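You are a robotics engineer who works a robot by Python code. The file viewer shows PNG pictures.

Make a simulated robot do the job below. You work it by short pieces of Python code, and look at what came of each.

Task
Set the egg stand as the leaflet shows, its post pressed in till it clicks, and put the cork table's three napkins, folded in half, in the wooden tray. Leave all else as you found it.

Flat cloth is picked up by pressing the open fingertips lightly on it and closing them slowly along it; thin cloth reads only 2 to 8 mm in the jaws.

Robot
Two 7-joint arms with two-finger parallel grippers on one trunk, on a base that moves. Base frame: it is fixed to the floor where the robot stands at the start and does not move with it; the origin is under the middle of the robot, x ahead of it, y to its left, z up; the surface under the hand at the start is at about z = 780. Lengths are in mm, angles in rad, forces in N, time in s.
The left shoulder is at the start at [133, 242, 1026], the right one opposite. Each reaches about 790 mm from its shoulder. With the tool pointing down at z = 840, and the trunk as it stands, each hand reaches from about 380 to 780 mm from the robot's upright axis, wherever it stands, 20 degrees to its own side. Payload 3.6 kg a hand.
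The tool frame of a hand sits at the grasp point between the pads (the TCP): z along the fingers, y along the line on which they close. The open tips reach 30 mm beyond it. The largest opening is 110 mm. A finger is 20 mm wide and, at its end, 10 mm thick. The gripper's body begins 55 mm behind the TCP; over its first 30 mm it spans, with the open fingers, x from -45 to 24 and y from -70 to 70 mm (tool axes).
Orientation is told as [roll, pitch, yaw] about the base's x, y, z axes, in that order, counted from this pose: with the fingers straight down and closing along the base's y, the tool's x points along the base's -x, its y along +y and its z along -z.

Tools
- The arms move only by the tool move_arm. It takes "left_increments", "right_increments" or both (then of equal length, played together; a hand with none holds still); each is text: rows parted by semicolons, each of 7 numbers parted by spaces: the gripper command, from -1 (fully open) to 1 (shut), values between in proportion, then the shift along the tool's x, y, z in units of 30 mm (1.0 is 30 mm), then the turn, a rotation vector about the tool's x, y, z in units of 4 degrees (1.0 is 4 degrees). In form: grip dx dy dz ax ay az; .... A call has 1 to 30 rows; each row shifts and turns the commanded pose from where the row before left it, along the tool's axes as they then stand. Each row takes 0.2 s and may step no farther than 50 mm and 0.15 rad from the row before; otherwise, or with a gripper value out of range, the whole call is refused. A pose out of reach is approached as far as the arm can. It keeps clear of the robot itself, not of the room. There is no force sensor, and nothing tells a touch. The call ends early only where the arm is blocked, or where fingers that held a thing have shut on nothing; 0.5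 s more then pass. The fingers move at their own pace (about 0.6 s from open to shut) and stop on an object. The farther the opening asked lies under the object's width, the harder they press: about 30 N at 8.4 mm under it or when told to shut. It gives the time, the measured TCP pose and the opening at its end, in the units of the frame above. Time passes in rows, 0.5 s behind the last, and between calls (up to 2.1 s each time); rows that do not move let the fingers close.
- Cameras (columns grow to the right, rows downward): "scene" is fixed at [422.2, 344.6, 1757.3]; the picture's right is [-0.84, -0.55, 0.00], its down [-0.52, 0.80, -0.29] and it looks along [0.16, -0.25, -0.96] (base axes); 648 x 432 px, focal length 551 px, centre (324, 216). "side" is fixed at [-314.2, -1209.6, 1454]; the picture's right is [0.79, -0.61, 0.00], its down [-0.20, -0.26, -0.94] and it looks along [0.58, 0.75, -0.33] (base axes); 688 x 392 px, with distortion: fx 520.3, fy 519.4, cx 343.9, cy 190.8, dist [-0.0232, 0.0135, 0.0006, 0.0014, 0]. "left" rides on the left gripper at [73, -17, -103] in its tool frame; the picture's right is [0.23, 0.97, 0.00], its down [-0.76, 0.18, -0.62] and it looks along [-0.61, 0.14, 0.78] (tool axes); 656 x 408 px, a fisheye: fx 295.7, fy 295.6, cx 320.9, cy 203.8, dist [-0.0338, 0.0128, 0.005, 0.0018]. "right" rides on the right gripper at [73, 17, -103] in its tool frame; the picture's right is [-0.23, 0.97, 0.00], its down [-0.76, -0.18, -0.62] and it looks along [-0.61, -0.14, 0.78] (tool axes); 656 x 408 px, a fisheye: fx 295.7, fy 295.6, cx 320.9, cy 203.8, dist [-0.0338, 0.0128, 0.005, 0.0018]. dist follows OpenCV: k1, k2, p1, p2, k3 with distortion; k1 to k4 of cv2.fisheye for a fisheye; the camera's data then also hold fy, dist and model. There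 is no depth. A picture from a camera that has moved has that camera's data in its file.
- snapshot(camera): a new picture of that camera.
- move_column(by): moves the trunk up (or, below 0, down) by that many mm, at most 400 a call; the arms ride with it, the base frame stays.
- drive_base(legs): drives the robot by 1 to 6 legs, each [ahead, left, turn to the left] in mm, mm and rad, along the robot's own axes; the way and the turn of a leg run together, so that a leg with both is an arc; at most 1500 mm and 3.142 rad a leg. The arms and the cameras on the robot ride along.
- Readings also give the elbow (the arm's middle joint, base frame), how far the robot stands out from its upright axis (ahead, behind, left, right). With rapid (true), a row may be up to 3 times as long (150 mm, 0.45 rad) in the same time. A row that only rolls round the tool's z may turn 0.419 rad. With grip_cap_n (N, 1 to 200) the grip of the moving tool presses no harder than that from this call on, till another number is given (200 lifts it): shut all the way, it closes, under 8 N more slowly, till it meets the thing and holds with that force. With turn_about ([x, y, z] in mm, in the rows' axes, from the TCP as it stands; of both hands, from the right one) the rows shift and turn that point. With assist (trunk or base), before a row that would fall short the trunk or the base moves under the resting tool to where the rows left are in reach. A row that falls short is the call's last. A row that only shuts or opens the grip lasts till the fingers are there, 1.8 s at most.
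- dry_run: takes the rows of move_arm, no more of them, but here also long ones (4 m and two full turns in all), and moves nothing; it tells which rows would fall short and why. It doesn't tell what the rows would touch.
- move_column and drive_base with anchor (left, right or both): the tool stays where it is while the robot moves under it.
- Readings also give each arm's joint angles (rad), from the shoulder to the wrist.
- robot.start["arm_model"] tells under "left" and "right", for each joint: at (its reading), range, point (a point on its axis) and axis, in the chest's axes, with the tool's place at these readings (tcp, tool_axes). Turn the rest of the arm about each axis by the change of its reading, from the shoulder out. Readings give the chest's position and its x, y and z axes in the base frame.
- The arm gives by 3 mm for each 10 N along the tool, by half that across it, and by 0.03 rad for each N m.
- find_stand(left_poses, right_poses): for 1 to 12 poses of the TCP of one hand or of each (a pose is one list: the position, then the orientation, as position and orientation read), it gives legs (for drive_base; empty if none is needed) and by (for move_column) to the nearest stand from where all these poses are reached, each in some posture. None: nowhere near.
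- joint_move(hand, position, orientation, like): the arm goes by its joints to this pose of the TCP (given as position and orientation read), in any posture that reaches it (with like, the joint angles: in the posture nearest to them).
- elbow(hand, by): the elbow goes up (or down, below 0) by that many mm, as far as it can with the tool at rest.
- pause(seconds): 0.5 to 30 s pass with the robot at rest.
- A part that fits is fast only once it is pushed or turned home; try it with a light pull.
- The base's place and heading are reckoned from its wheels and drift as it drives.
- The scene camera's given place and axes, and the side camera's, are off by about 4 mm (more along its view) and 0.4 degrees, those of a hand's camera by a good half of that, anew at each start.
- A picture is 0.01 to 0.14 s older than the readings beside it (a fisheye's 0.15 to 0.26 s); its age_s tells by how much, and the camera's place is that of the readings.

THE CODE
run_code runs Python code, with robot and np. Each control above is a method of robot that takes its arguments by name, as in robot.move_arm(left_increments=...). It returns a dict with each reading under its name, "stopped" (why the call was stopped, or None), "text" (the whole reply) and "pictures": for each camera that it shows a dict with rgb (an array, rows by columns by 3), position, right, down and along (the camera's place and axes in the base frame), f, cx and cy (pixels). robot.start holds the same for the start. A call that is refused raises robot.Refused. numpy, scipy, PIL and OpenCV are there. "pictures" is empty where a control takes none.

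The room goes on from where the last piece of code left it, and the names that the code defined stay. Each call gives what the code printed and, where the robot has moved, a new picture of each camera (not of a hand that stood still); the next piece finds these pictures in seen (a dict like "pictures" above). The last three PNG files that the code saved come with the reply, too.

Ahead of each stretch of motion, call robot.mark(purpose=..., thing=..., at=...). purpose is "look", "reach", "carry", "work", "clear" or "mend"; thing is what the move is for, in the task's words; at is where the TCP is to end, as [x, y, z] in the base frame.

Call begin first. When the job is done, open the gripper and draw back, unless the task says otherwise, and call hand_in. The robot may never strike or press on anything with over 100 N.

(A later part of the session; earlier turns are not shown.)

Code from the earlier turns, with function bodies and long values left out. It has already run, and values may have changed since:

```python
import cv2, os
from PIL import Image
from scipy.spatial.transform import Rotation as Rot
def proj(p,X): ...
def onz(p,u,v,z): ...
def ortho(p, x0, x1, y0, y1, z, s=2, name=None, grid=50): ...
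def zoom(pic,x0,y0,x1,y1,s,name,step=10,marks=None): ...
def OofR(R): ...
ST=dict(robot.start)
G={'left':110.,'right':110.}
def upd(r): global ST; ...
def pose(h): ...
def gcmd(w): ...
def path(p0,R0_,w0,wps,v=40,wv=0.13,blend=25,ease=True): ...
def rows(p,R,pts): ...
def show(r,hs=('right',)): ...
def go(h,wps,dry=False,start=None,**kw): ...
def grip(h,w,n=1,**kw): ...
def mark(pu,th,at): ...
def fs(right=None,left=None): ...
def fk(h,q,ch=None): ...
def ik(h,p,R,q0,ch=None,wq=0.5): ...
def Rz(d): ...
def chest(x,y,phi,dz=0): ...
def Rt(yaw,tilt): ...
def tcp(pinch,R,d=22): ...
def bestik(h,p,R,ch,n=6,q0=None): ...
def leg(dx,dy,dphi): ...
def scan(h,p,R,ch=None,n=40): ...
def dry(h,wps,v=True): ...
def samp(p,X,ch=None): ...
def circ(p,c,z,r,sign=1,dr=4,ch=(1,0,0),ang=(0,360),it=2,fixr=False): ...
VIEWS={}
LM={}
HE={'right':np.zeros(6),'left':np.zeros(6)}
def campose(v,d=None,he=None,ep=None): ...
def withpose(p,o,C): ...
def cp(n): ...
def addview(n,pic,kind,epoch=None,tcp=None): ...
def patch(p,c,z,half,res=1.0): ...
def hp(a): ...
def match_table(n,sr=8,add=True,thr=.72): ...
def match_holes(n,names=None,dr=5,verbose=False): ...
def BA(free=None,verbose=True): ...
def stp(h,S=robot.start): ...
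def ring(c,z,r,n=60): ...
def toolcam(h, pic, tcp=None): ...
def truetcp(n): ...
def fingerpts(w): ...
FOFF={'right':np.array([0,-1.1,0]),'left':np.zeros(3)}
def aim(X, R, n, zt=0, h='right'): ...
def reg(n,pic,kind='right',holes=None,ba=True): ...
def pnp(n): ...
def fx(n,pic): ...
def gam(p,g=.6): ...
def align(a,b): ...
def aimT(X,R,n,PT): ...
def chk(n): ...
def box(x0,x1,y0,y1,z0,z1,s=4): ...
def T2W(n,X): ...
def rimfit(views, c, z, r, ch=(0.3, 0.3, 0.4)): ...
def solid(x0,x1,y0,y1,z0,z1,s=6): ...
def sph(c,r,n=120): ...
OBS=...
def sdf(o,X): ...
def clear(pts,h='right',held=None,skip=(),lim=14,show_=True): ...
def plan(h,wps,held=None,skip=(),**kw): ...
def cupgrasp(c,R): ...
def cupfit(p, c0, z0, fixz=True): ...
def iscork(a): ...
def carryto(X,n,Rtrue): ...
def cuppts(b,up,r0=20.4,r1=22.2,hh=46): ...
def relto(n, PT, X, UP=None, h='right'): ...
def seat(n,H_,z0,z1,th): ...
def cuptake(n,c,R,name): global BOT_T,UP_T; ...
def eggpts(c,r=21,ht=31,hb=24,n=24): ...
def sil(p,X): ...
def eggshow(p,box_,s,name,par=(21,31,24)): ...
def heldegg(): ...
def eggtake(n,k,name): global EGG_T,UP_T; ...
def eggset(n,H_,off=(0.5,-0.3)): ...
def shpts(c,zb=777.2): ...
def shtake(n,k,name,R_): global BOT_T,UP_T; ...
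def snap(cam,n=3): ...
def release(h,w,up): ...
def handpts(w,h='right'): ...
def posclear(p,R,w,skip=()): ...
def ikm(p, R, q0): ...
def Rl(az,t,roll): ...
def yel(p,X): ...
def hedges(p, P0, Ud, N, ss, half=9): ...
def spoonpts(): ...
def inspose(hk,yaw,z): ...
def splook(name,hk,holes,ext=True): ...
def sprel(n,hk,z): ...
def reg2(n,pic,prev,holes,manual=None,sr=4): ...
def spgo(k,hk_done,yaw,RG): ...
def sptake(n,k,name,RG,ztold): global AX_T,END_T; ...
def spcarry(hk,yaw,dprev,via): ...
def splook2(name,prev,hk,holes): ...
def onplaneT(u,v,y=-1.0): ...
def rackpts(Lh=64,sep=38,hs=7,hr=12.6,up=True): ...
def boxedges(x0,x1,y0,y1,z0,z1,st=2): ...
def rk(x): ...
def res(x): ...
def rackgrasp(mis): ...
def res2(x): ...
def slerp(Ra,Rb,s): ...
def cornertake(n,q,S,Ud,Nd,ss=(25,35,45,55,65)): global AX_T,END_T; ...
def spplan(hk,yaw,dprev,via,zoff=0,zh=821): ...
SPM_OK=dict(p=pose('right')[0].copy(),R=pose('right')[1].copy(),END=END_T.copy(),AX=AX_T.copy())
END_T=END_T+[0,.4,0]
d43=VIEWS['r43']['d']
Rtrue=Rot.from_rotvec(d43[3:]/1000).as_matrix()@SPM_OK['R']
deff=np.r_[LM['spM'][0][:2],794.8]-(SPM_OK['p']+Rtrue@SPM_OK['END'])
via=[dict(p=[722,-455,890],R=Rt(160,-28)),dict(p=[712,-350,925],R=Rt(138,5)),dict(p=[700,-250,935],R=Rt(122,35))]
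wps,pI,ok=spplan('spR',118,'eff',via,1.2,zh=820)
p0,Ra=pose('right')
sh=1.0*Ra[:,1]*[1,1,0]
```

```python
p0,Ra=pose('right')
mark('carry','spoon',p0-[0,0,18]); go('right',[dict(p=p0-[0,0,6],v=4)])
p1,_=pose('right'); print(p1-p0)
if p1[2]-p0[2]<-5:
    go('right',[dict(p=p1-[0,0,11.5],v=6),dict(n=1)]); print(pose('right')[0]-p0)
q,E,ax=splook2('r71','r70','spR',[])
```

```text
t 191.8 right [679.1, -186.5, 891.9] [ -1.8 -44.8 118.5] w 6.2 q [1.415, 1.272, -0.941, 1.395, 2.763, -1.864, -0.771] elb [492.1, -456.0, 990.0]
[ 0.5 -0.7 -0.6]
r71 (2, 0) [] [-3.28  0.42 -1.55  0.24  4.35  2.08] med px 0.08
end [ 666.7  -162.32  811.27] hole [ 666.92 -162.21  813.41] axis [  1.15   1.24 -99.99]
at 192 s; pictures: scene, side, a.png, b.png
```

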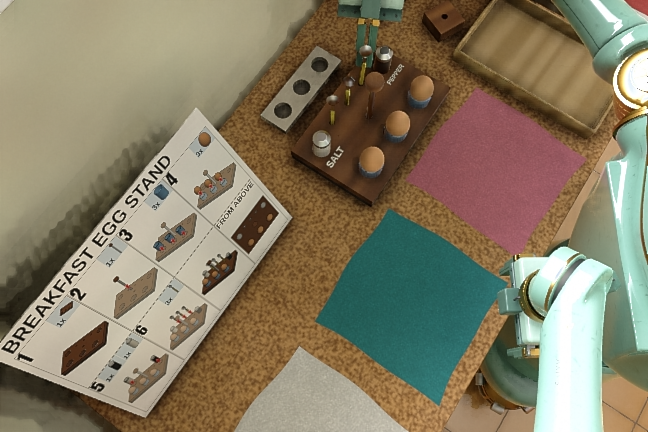

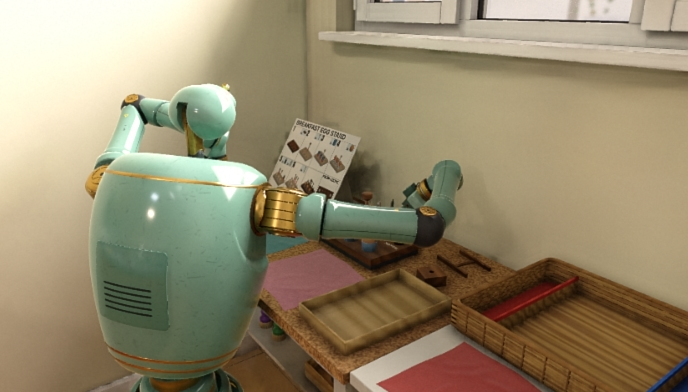

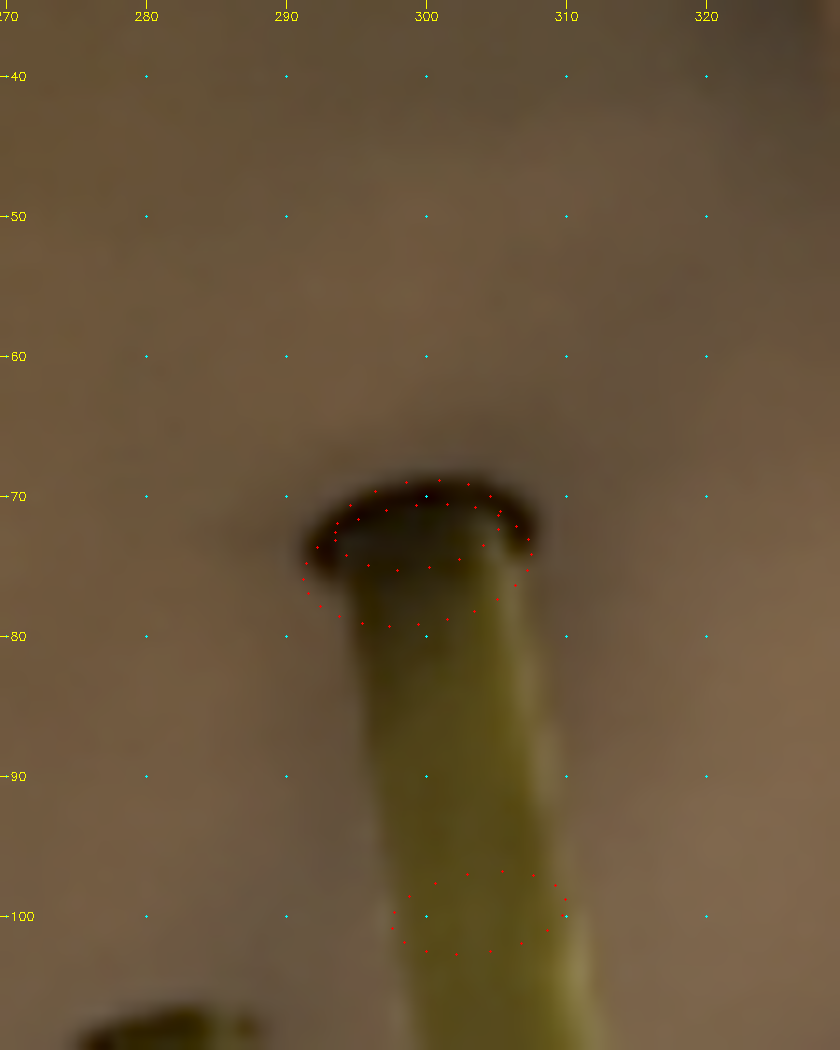

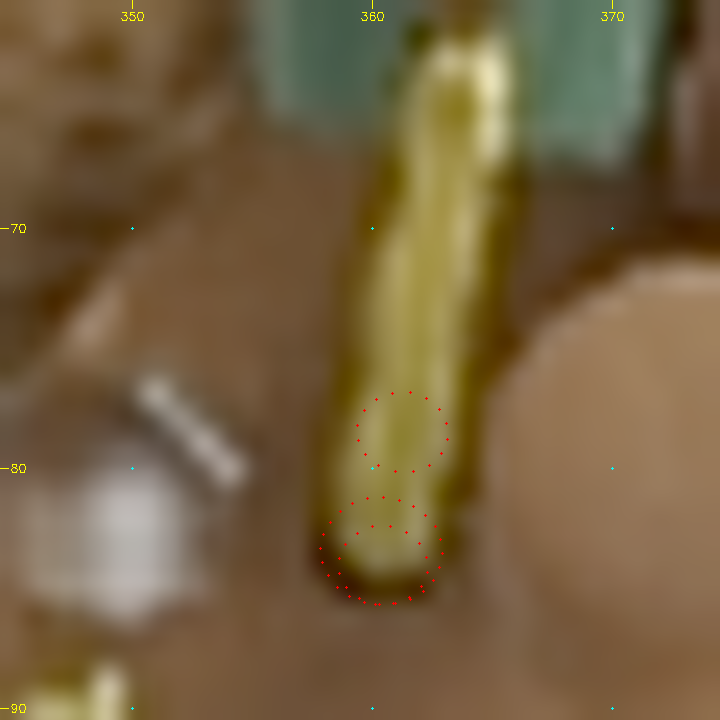

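```python
p,R=pose('right'); print(posclear(p+[-2,0,-1],R,7,skip=('spoonspR',)))
names=[n for n in VIEWS if n[0]=='r' and n[1:].isdigit() and 40<=int(n[1:])<=49]+['r63','r64','r68','r69','r70','r71']
tiles=[]
for n in names:
    v=VIEWS[n]; 
    if 'tcp' not in v: continue
    print(n,v['tcp'][0],np.round(np.degrees(OofR(v['tcp'][1])),1))
    im=gam(v['pic'])['rgb'][50:100,280:320].astype(float); im=np.clip((im/255)**.8*330,0,255).astype(np.uint8)
    im=cv2.resize(im,None,fx=8,fy=8,interpolation=cv2.INTER_CUBIC); cv2.putText(im,n,(5,20),0,.7,(255,255,255),2); tiles.append(im)
while len(tiles)%4: tiles.append(tiles[0]*0)
Image.fromarray(np.vstack([np.hstack(tiles[i:i+4]) for i in range(0,len(tiles),4)])).save('a.png')
```

```text
(11.1, 'finger/pepperin')
r40 [ 650.  -215.   856.3] [ 0.  -9.9 -0.2]
r41 [ 747.5 -327.4  838.1] [ -0.3  44.8 168.6]
r42 [ 750.3 -328.6  813.4] [  0.1  45.9 169. ]
r43 [677.2 -75.4 899.2] [  0.8 -44.8 121.4]
r44 [677.6 -74.5 888. ] [ -1.4 -43.9 122.9]
r45 [678.5 -74.5 881.6] [ -1.1 -44.1 122.8]
r46 [ 741.8 -371.9  837.7] [  0.3  45.3 169.3]
r47 [ 741.4 -373.2  813.7] [  0.8  45.6 169.7]
r48 [ 674.7 -123.2  899.7] [ -2.5 -45.4 117.2]
r49 [ 723.2 -498.3  817.4] [  1.3  18.6 175.8]
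r63 [ 677.9 -135.5  900.6] [ -1.4 -43.8 112.8]
r64 [ 678.6 -135.8  888.8] [ -1.3 -43.8 112.8]
r68 [ 681.2 -184.4  899. ] [ -1.2 -44.6 118.2]
r69 [ 679.8 -186.2  891.5] [ -1.7 -45.  118.4]
r70 [ 678.6 -185.8  892.5] [ -1.2 -44.5 118.2]
r71 [ 679.1 -186.5  891.9] [ -1.8 -44.8 118.5]
at 192 s; pictures: a.png
```

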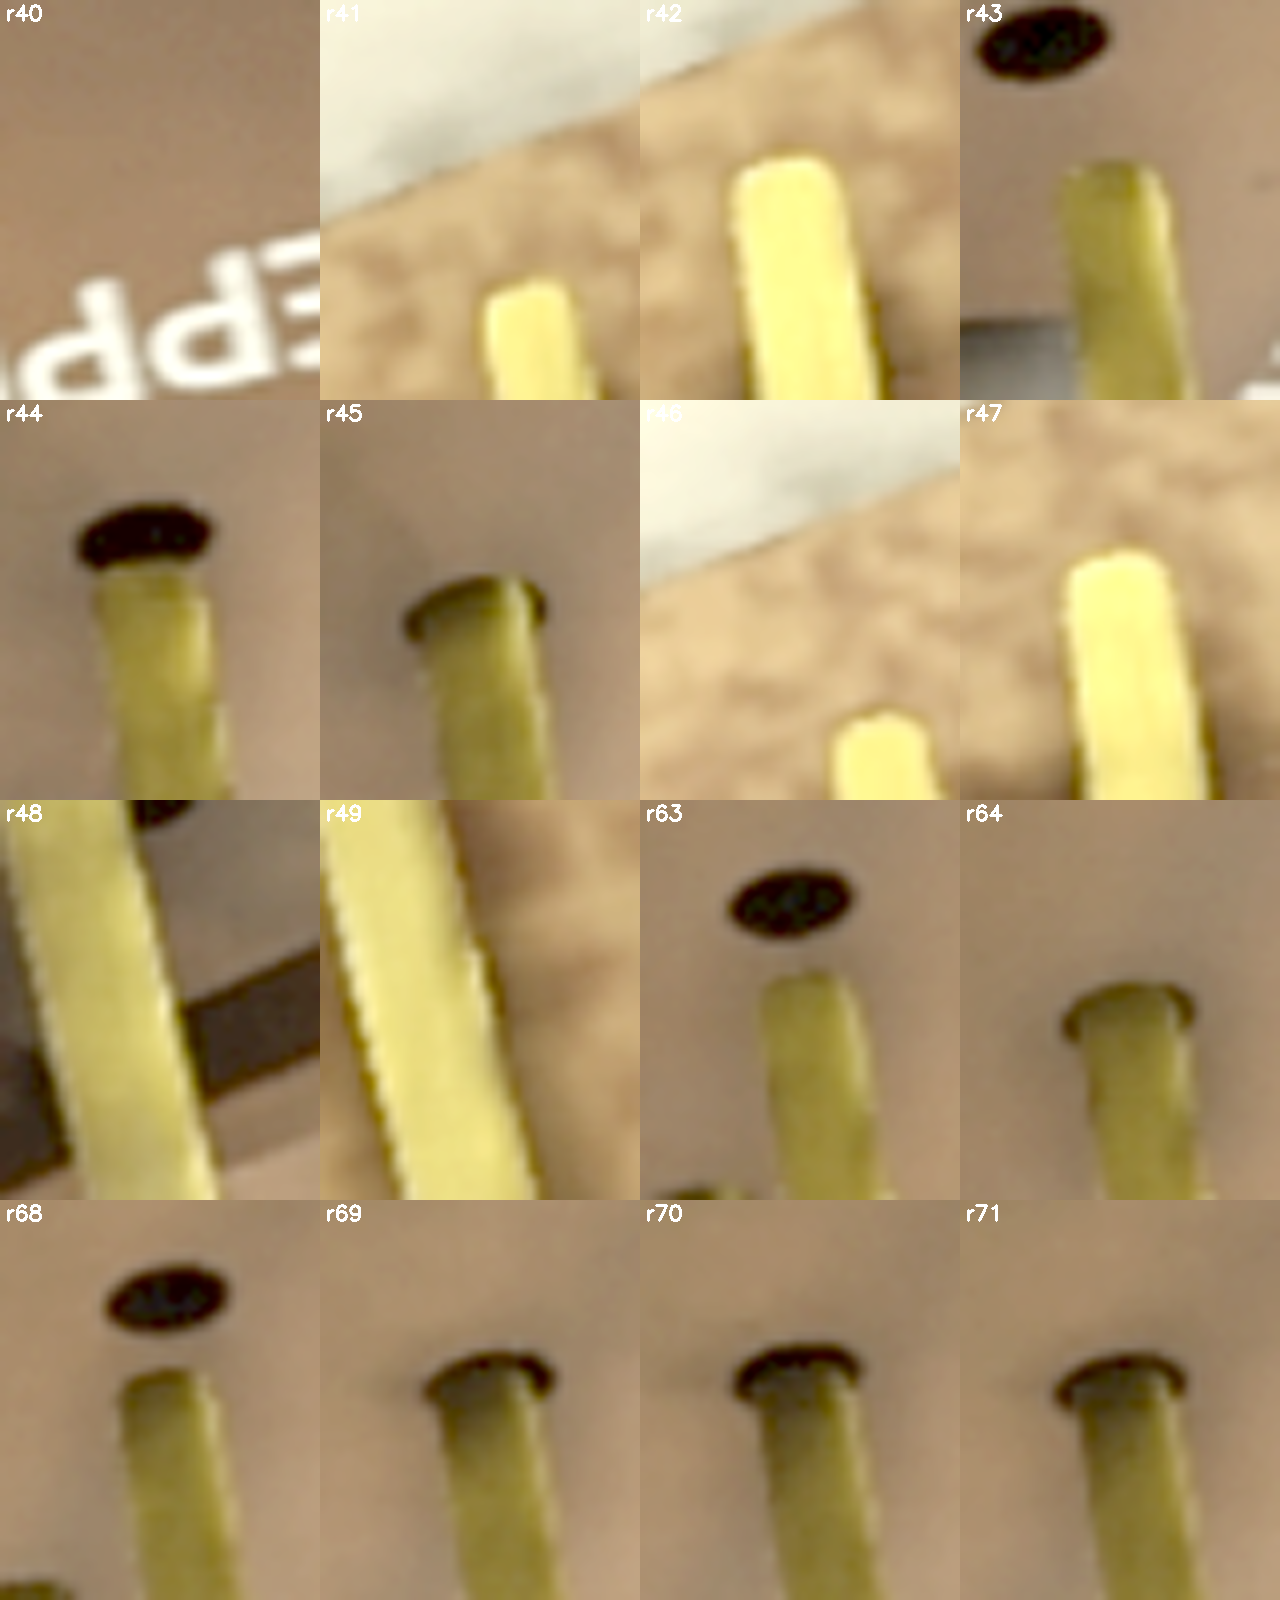

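```python
p0,Ra=pose('right'); fw=Rz(118)@[1,0,0]; lat=Ra[:,1]*[1,1,0]
mark('mend','spoon',p0-1.5*fw-[0,0,1]); go('right',[dict(p=p0+[0,0,3.8],n=1),dict(p=p0+[0,0,3.8]-1.8*fw-.2*lat,n=3),dict(n=1)],ease=False)
q,E,ax=splook2('r72','r71','spR',[])
```

```text
t 192.8 right [679.6, -187.1, 892.1] [ -1.3 -44.6 118.3] w 6.2 q [1.421, 1.271, -0.942, 1.389, 2.766, -1.876, -0.763] elb [493.0, -455.9, 991.0]
r72 (2, 0) [] [-3.13  0.43 -1.65  0.38  4.34  1.47] med px 0.06
end [ 667.05 -163.41  811.25] hole [ 666.92 -162.21  813.41] axis [  0.84   0.63 -99.99]
at 193 s; pictures: scene, side, a.png, b.png
```

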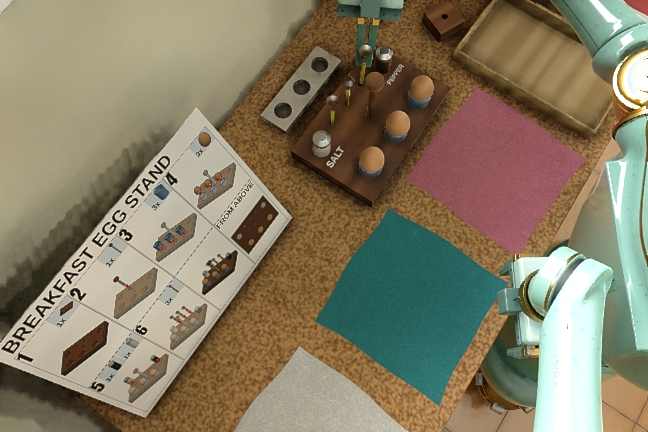

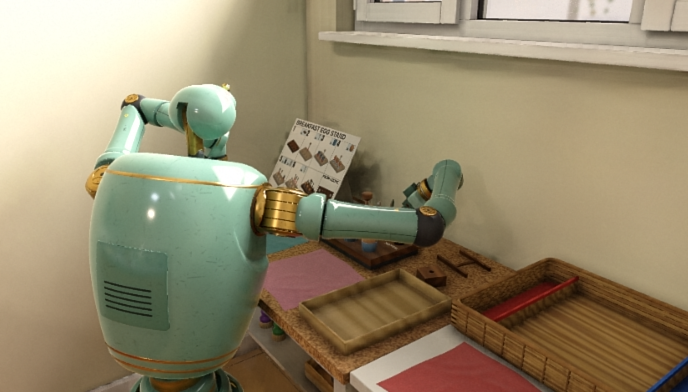

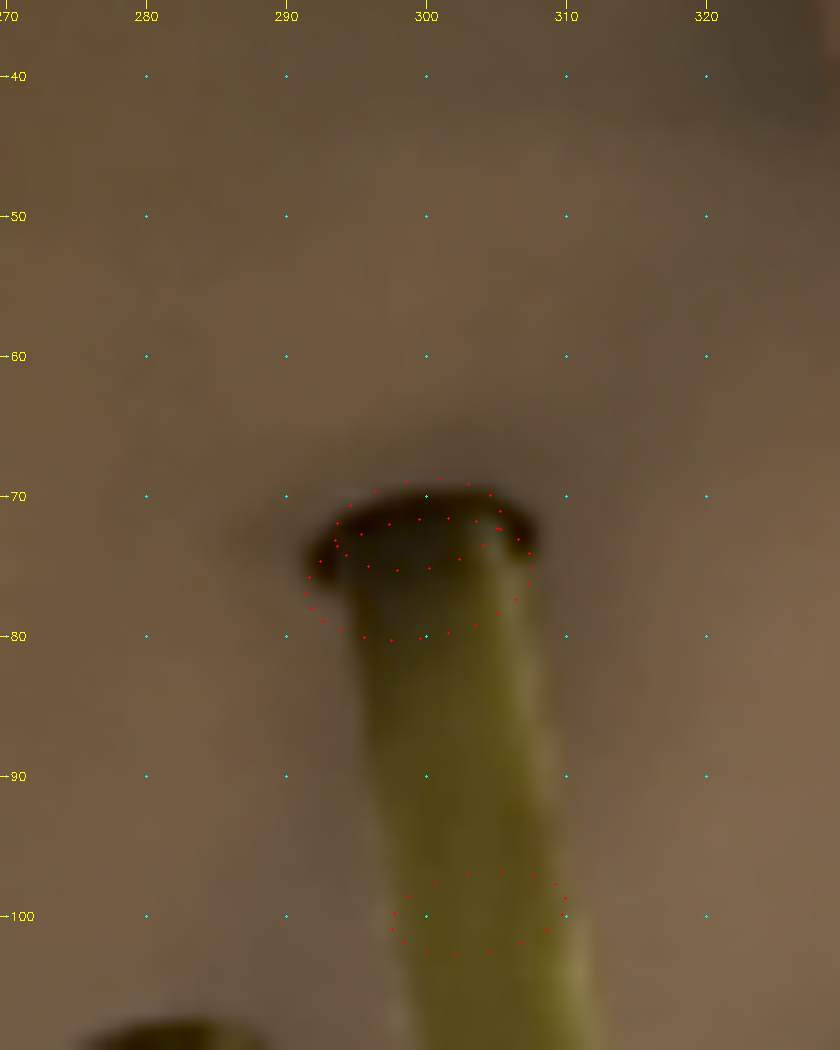

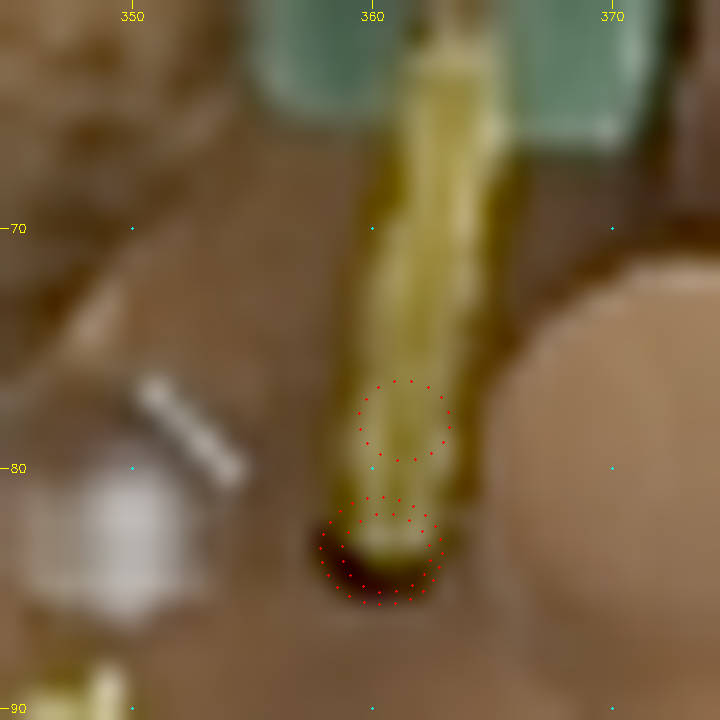

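```python
p0,Ra=pose('right')
offs=[(-1.6,.6),(1.0,1.2),(-1.6,1.7),(1.0,2.2),(-1.6,2.7),(1.0,3.2),(-.3,2.0)]
wps=[dict(p=p0+a*lat+b*fw-[0,0,.4],n=2) for a,b in offs]+[dict(n=1)]
mark('mend','spoon',wps[-2]['p']); go('right',wps,ease=False)
q,E,ax=splook2('r73','r72','spR',[])
```

```text
t 196.1 right [679.3, -184.8, 890.3] [ -1.1 -44.5 118.1] w 6.2 q [1.419, 1.265, -0.941, 1.391, 2.759, -1.873, -0.757] elb [494.1, -455.0, 990.2]
r73 (2, 0) [] [-3.29  0.37 -1.44  0.37  4.21  2.08] med px 0.10
end [ 666.46 -161.34  809.62] hole [ 666.92 -162.21  813.41] axis [   0.65    0.41 -100.  ]
at 196 s; pictures: scene, side, a.png, b.png
```

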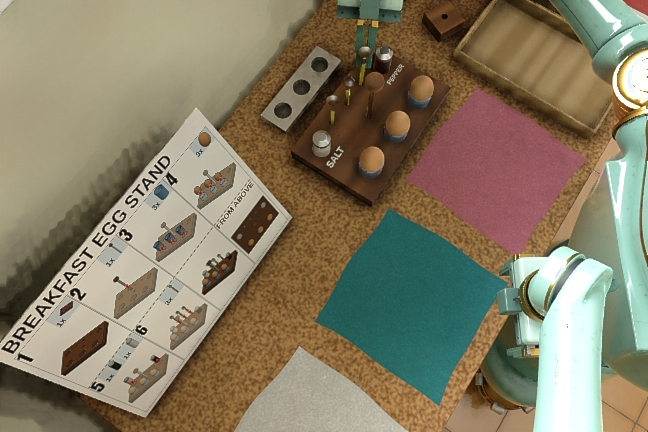

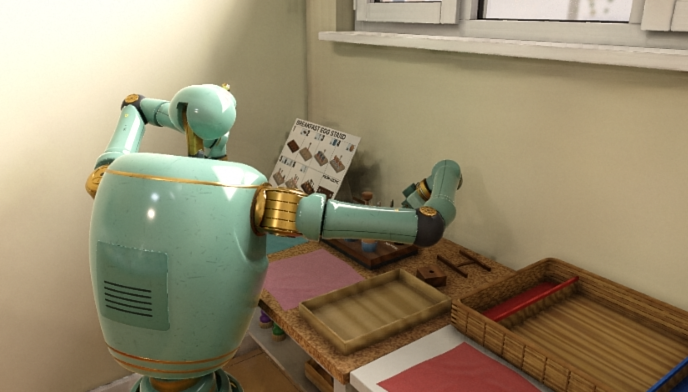

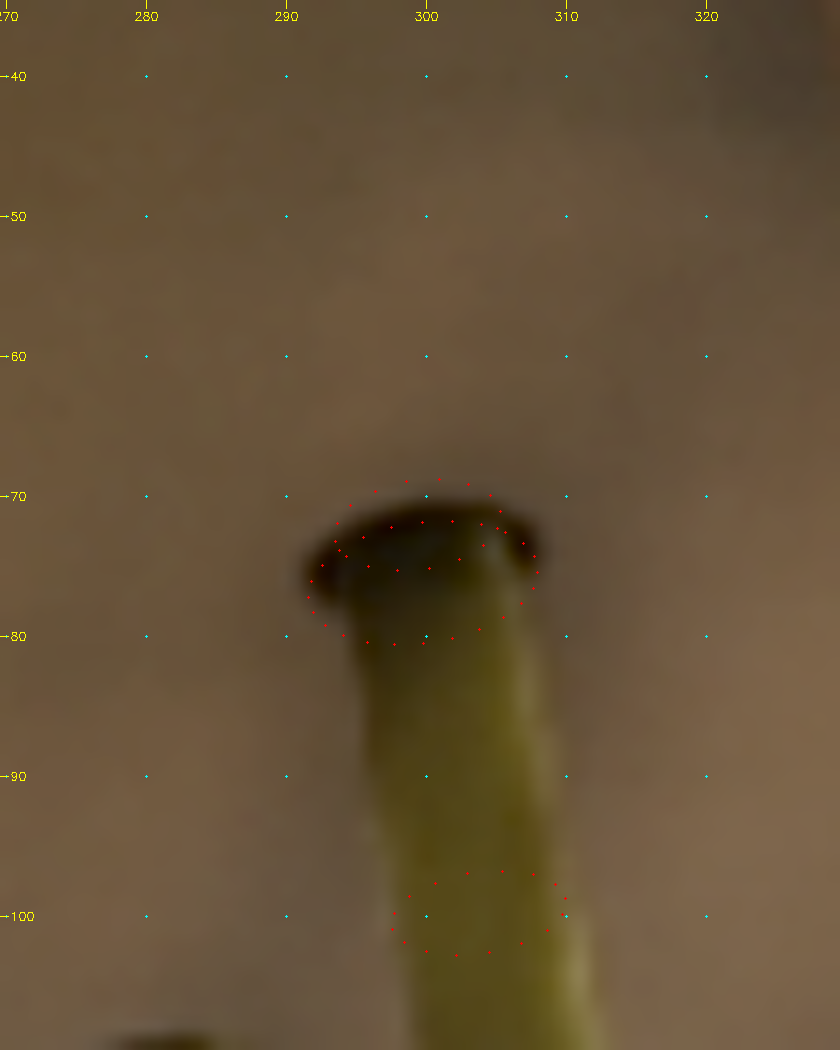

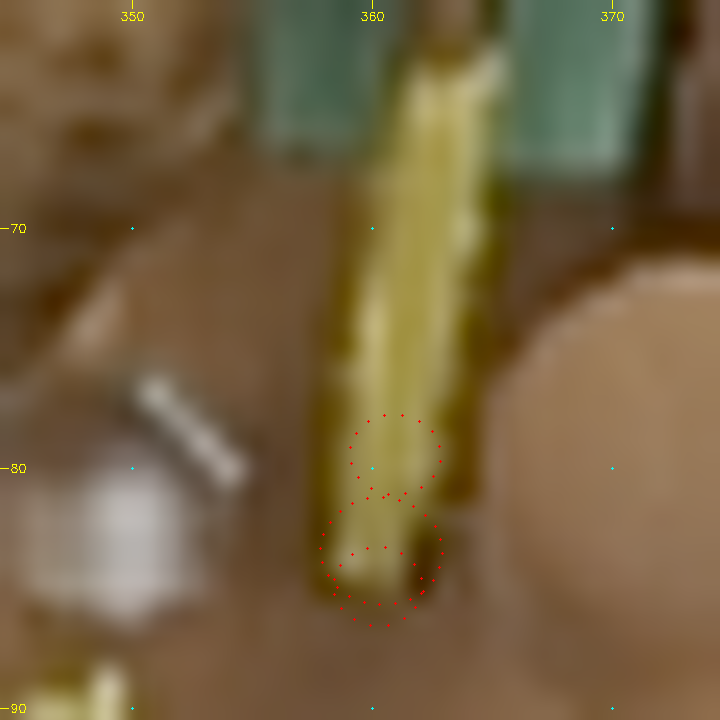

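```python
p0,Ra=pose('right')
mark('carry','spoon',p0-[0,0,15]); go('right',[dict(p=p0-[0,0,5],v=4)])
p1,_=pose('right'); print(p1-p0)
if p1[2]-p0[2]<-4:
    go('right',[dict(p=p1-[0,0,10],v=6),dict(n=1)]); print(pose('right')[0]-p0)
q,E,ax=splook2('r74','r73','spR',[])
p,R=pose('right'); print([posclear(p+[-2,0,-1],R,w) for w in (7,16,20)])
```

```text
t 197.2 right [679.2, -185.1, 885.4] [ -1.2 -44.5 118.2] w 6.2 q [1.403, 1.267, -0.939, 1.395, 2.752, -1.859, -0.775] elb [493.0, -455.1, 988.1]
[-0.1 -0.3 -4.9]
t 198.2 right [679.6, -184.8, 875.4] [ -1.1 -44.6 118.2] w 6.2 q [1.381, 1.262, -0.939, 1.388, 2.742, -1.84, -0.801] elb [493.2, -455.0, 984.9]
[  0.3   0.  -14.9]
r74 (1, 0) [] [-2.43  0.96 -1.08  0.41  2.87  1.62] med px 0.03
end [ 667.65 -160.69  795.1 ] hole [ 666.92 -162.21  813.41] axis [   0.74    0.5  -100.  ]
[(3.8, 'finger/pepperin'), (1.0, 'finger/pepperin'), (0.5, 'finger/pepperin')]
at 198 s; pictures: scene, right, side, a.png, b.png
```

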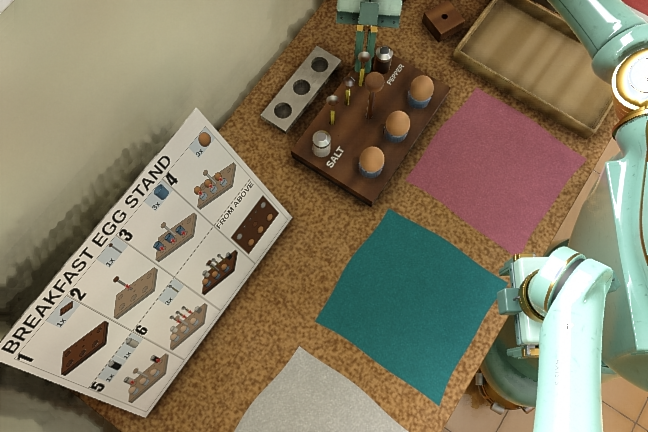

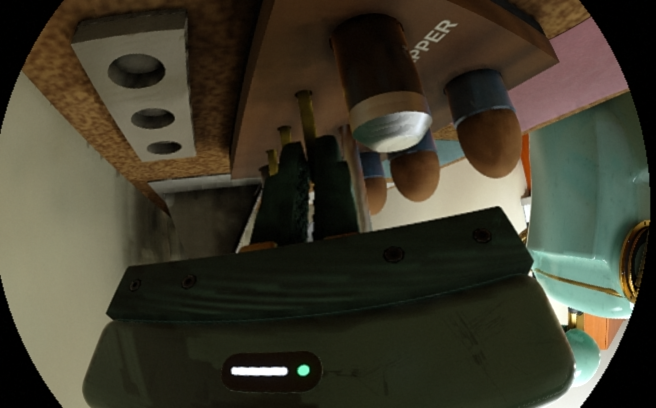

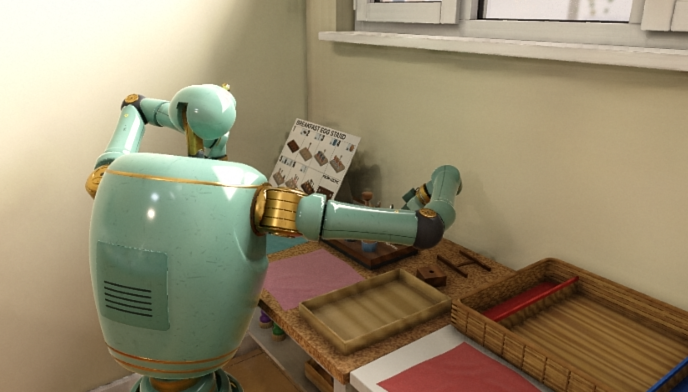

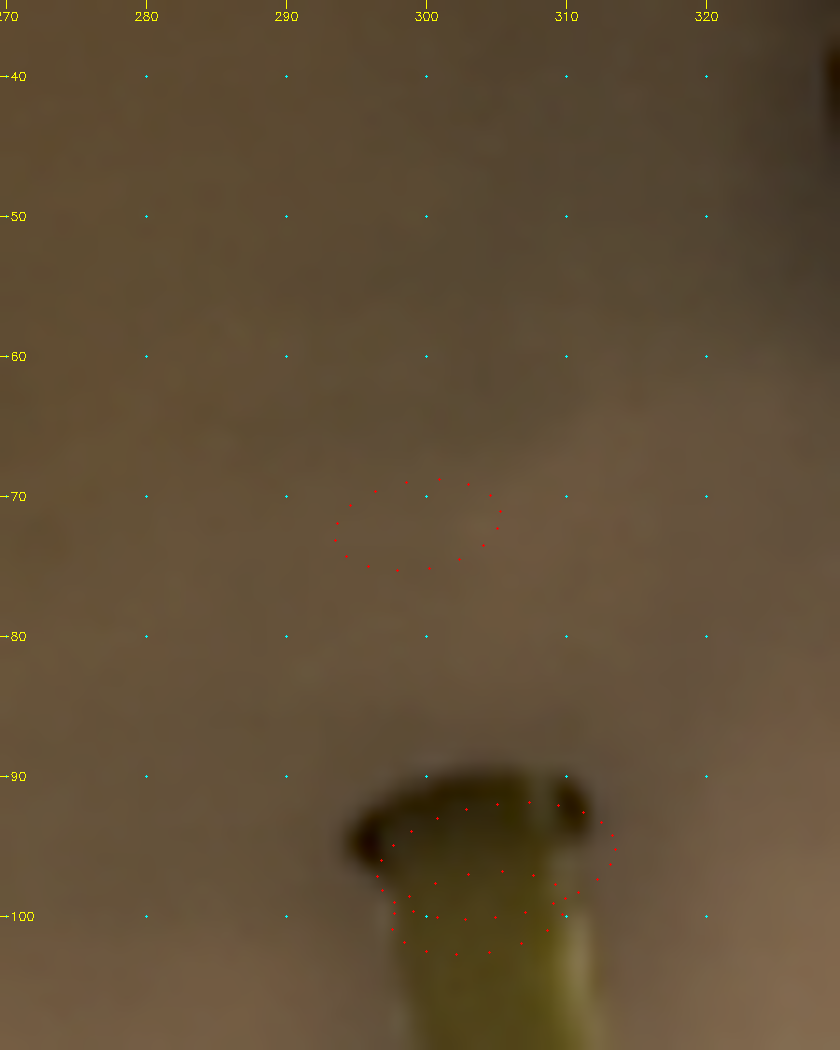

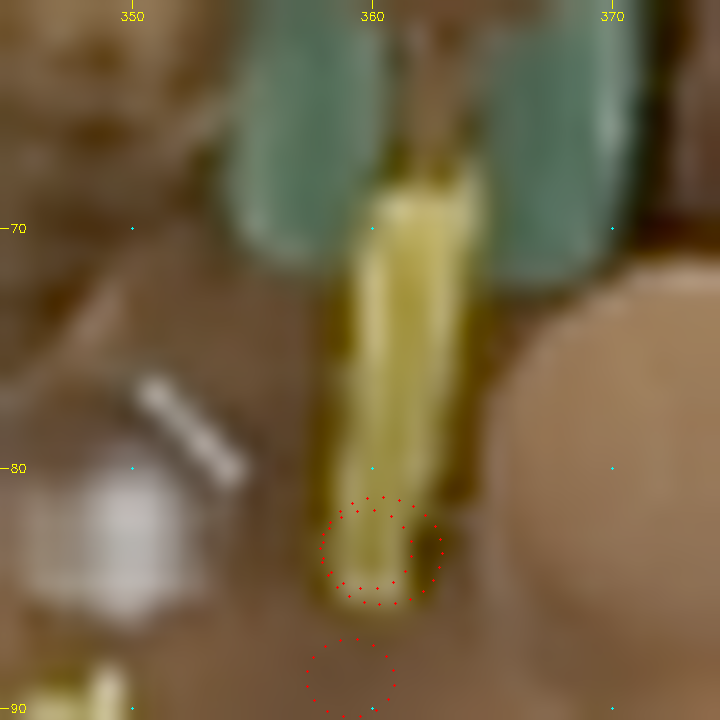

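```python
s2=fx('scene',snap('scene',5)); sd=fx('side',snap('side',5))
ortho(gam(s2),190,580,-560,640,778.5,1.3,'a.png',50)
ortho(gam(s2),200,600,-560,-260,817,3,'b.png',20)
zoom(gam(sd),270,245,470,375,6,'c.png',20)
print(ST['stands out'],ST['robot x, y, heading'],ST['trunk travel left (down, up)'],ST['left_joint angles'],ST['left_elbow'],pose('left')[0],np.degrees(OofR(pose('left')[1])))
print(FOFF,HE)
```

```text
[600.0, 310.0, 420.0, 600.0] [-0.7, -143.9, 0.585] [-146.0, 617.0] [2.449, 0.463, -1.646, 2.342, 2.548, -1.635, 2.309] [122.1, 362.0, 1180.1] [241.8 104.  943.4] [ 0.23  0.   33.8 ]
{'right': array([ 2.2, -1. ,  0.2]), 'left': array([0., 0., 0.])} {'right': array([ 1.32,  1.67, -1.02,  8.2 ,  5.74, -2.84]), 'left': array([-1.14, -1.12,  1.62,  0.92, -5.98,  4.46])}
at 198 s; pictures: a.png, b.png, c.png
```

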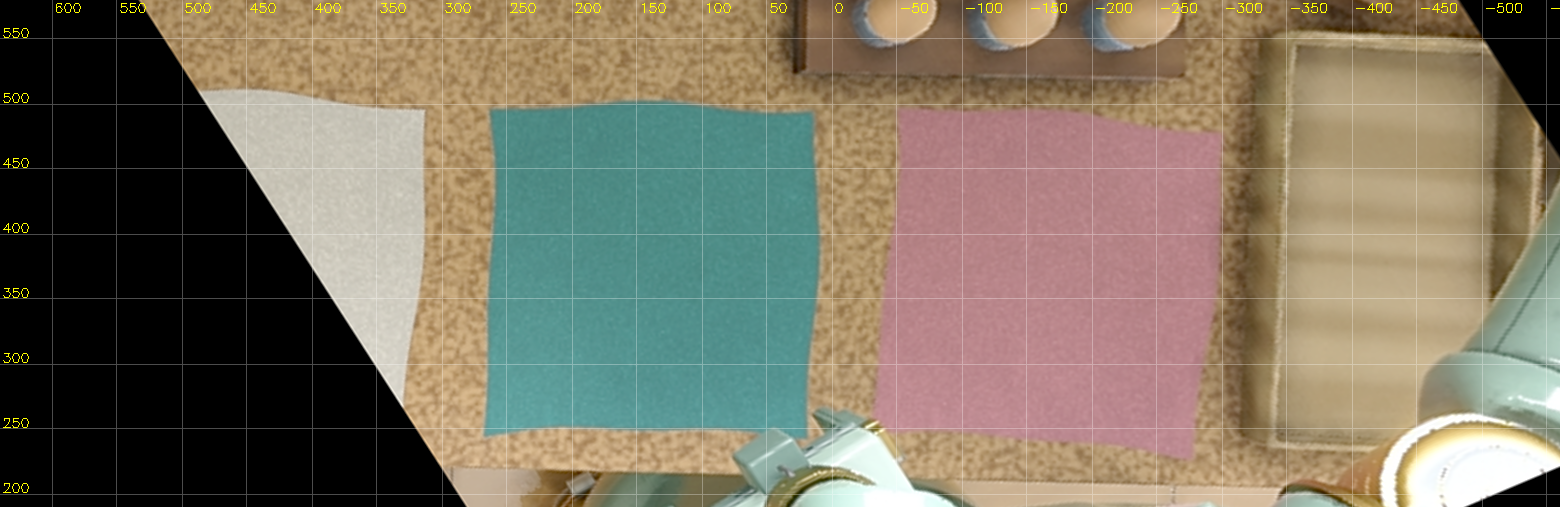

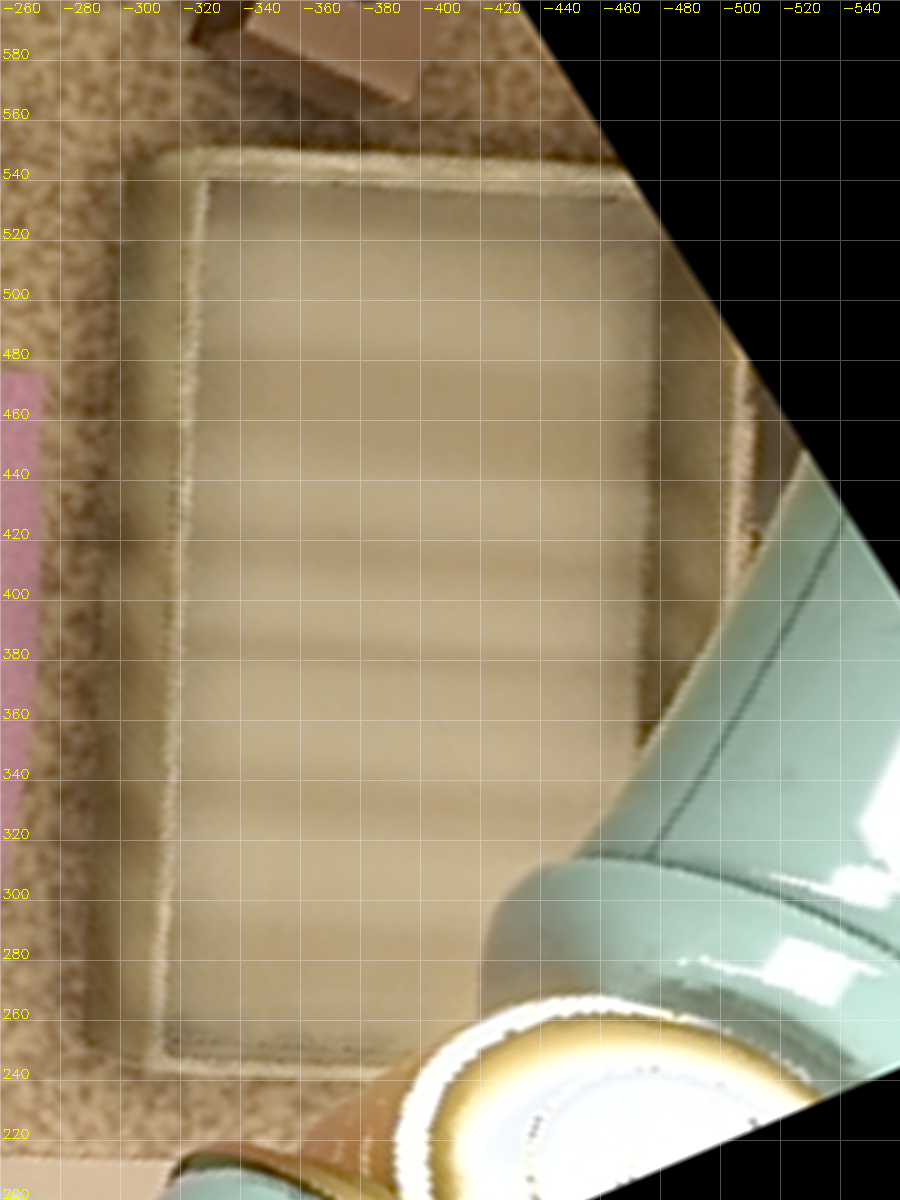

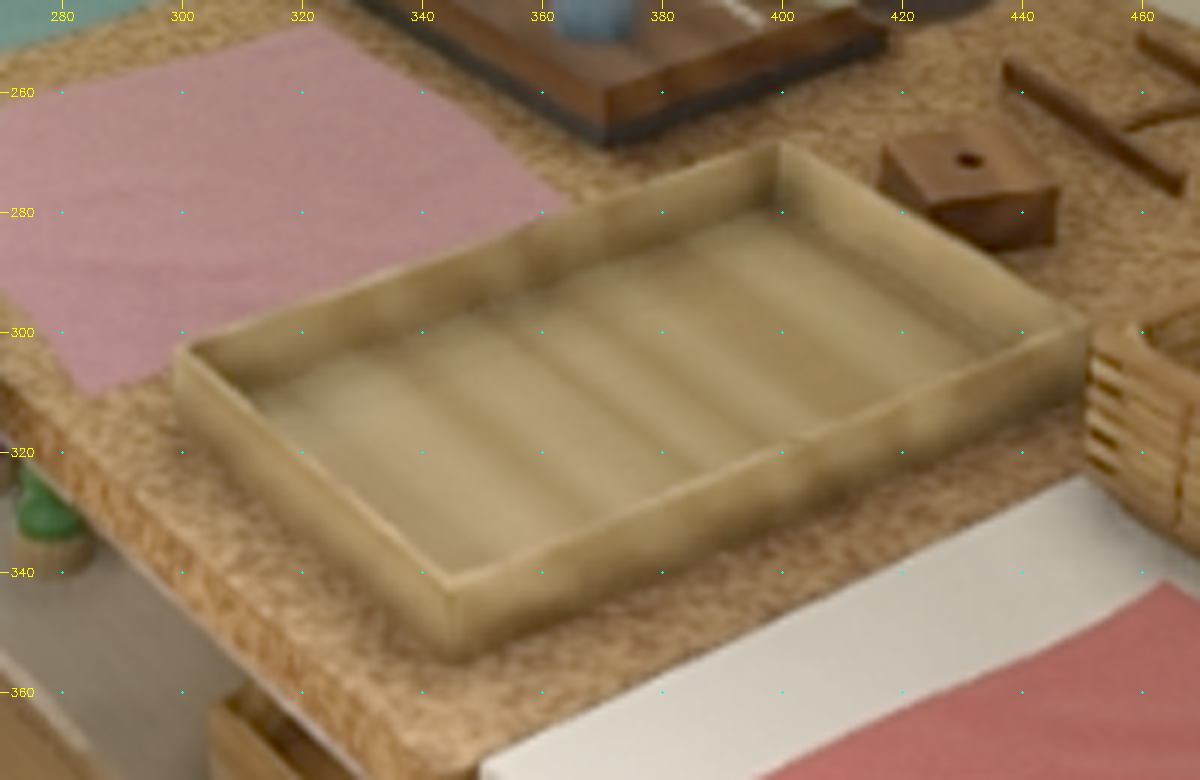

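```python
for nm,uv in dict(nl=(299,302),fl=(399.5,268),fr=(451.5,298),nr=(345,342.5)).items(): print(nm,onz(sd,*uv,817),onz(sd,*uv,820))
for uv in [(299.5,313.5),(345,354.5)]: print('bottom',onz(sd,*uv,777.2))
for z in(777,790,800): print('white',z,onz(sd,350,371,z),onz(sd,450,324,z))
print('floor corner',[onz(sd,399.5,279,z) for z in(780,783,786)])
# far wall / floor junction seen from scene
for y,x in [(-479,500),(-473,400)]:
    uv=proj(s2,np.array([x,y,817.])); print([onz(s2,*uv,z) for z in(780,783,786)])
Image.fromarray(gam(sd)['rgb']).resize((1376,784),Image.BICUBIC).save('a.png')
st=robot.start['pictures']
Image.fromarray(np.hstack([cv2.resize(gam(st['side'])['rgb'],(1032,588)),cv2.resize(gam(st['left'])['rgb'],(945,588))]) if 'left' in st else st['side']['rgb']).save('b.png')
print([ (n,v['kind']) for n,v in VIEWS.items() if v['kind']!='right'])
```

```text
nl [ 241.98 -320.57  817.  ] [ 239.36 -324.75  820.  ]
fl [ 540.91 -339.48  817.  ] [ 536.88 -343.58  820.  ]
fr [ 534.25 -522.53  817.  ] [ 530.25 -525.76  820.  ]
nr [ 231.6  -506.97  817.  ] [ 229.03 -510.28  820.  ]
bottom [ 249.79 -308.64  777.2 ]
bottom [ 240.41 -495.69  777.2 ]
white 777 [ 216.4  -542.85  777.  ] [ 498.24 -553.44  777.  ]
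white 790 [ 206.22 -555.66  790.  ] [ 482.65 -566.04  790.  ]
white 800 [ 198.38 -565.5   800.  ] [ 470.66 -575.74  800.  ]
floor corner [array([ 547.77, -334.19,  780.  ]), array([ 543.94, -338.09,  783.  ]), array([ 540.11, -341.98,  786.  ])]
[array([ 503.14, -511.52,  780.  ]), array([ 502.88, -508.88,  783.  ]), array([ 502.63, -506.25,  786.  ])]
[array([ 399.2 , -505.28,  780.  ]), array([ 399.26, -502.67,  783.  ]), array([ 399.33, -500.05,  786.  ])]
[('scene', 'scene'), ('side', 'side'), ('l0', 'left'), ('l1', 'left')]
at 198 s; pictures: a.png, b.png
```

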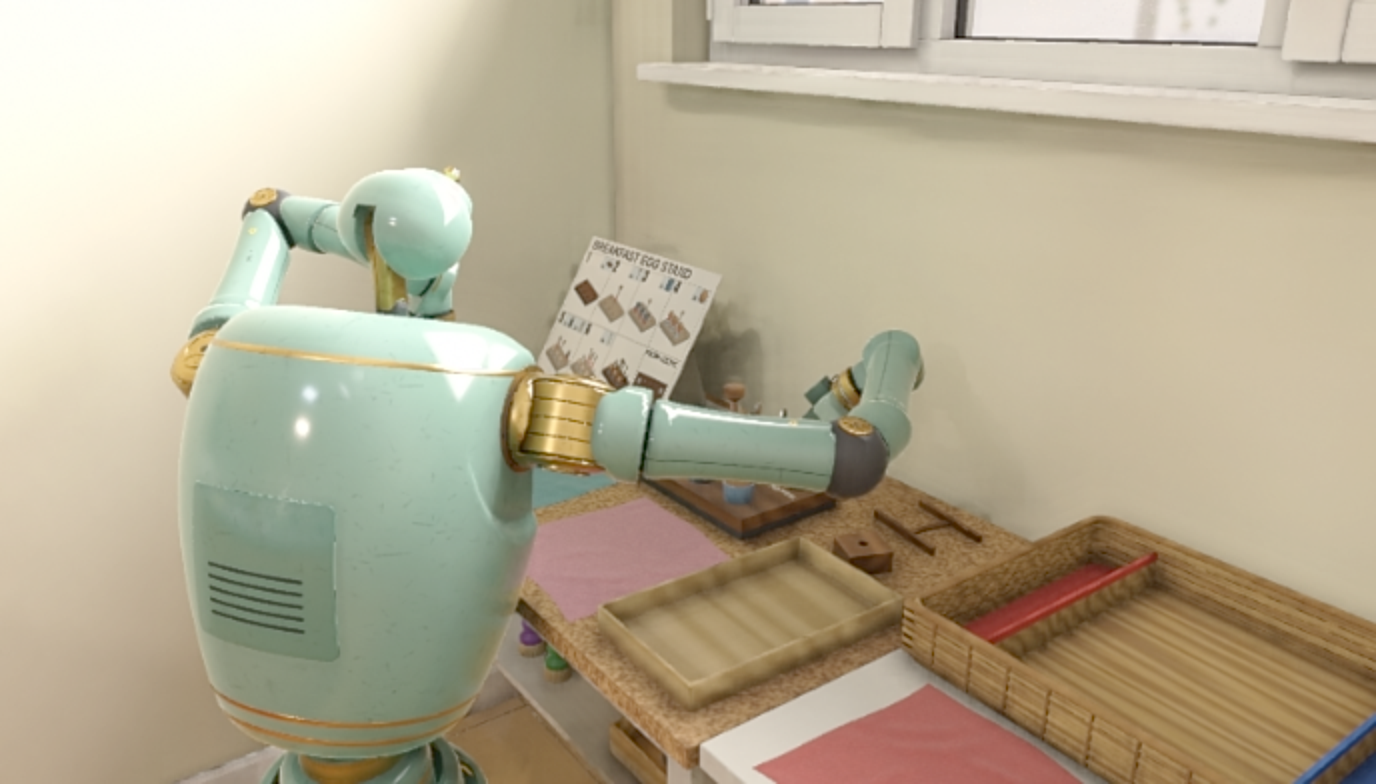

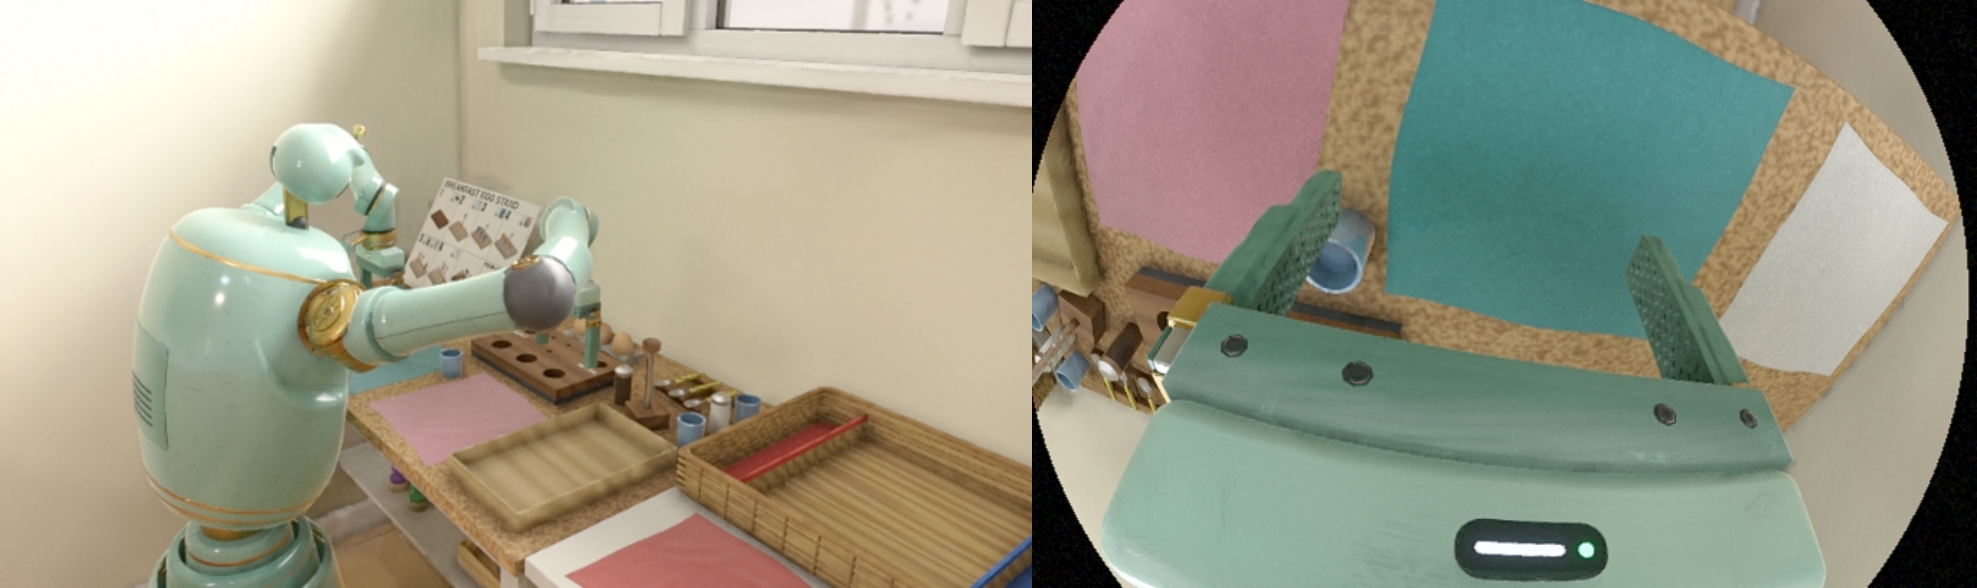

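```python
OBS['spoonspR']=('c',667,-162,13,868,914)
OBS['tray']=('b',236,551,-516,-312,777,812)
CMD={}   # last commanded pose of each hand, as I reckon it
def both(PL_,PR_,dry=False,**kw):
    n=max(len(PL_),len(PR_)); PL_=list(PL_)+[PL_[-1]]*(n-len(PL_)); PR_=list(PR_)+[PR_[-1]]*(n-len(PR_))
    Ls=rows(*start('left'),PL_); Rs=rows(*start('right'),PR_)
    if dry:
        r=robot.dry_run(left_increments=';'.join(Ls[:30]),right_increments=';'.join(Rs[:30])); print(n,r['text']); return 'short' not in r['text']
    for i in range(0,n,30):
        r=upd(robot.move_arm(left_increments=';'.join(Ls[i:i+30]),right_increments=';'.join(Rs[i:i+30]),**kw))
        if r.get('stopped'): break
    G['left']=PL_[-1][2]; G['right']=PR_[-1][2]
    if r.get('stopped'): CMD.clear()
    else: CMD['left']=PL_[-1][:2]; CMD['right']=PR_[-1][:2]
    show(r,('left','right')); return r
def start(h): return CMD.get(h) or pose(h)
def hp(h,wps,**kw): return path(*start(h),G[h],wps,**kw)
def stretch(P,n):
    # resample a row list to n rows
    out=[]
    for k in range(1,n+1):
        t=k/n*len(P)-1; i=int(np.floor(t)); f=t-i
        a=P[max(i,0)]; b=P[min(i+1,len(P)-1)]
        out.append((a[0]+f*(b[0]-a[0]),slerp(a[1],b[1],f),a[2]+f*(b[2]-a[2])))
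    return out
NAP={'teal':(np.array([280,142.]),np.array([472,137.5]))}
a,b=NAP['teal']; psi=np.degrees(np.arctan2(*(b-a)[::-1])); RN=Rt(psi,0)
hl=np.r_[a,836.]; hr=np.r_[b,836.]+[1.5,1,0]
p0,Ra=pose('right'); back=Rz(118)@[-1,0,0]
G['right']=15
wr_=[dict(p=p0+22*back+[0,0,26],v=16),dict(p=[690,-245,935],R=Rt(112,33),w=20),dict(p=[590,-260,955],R=Rt(62,12),w=35),dict(p=[480,-150,935],R=Rt(20,3),w=50),dict(p=[470,80,885],R=RN),dict(p=hr+[0,0,12]),dict(p=hr,v=16),dict(n=1)]
PR_=hp('right',wr_,v=45,wv=.145); clear(PR_,'right')
PL_=hp('left',[dict(n=6),dict(p=hl+[-4,-4,22],R=RN,w=50,v=16),dict(p=hl,v=12)],wv=.08)
print(len(PL_),len(PR_)); both(PL_,PR_,dry=True); G['right']=0
```

```text
clear: {('finger', 'pepperin'): (3.0, 0.0), ('finger', 'spoonspR'): (-3.1, 0.5)}
17 26
26 every row is in reach
at 198 s; pictures: scene, side
```

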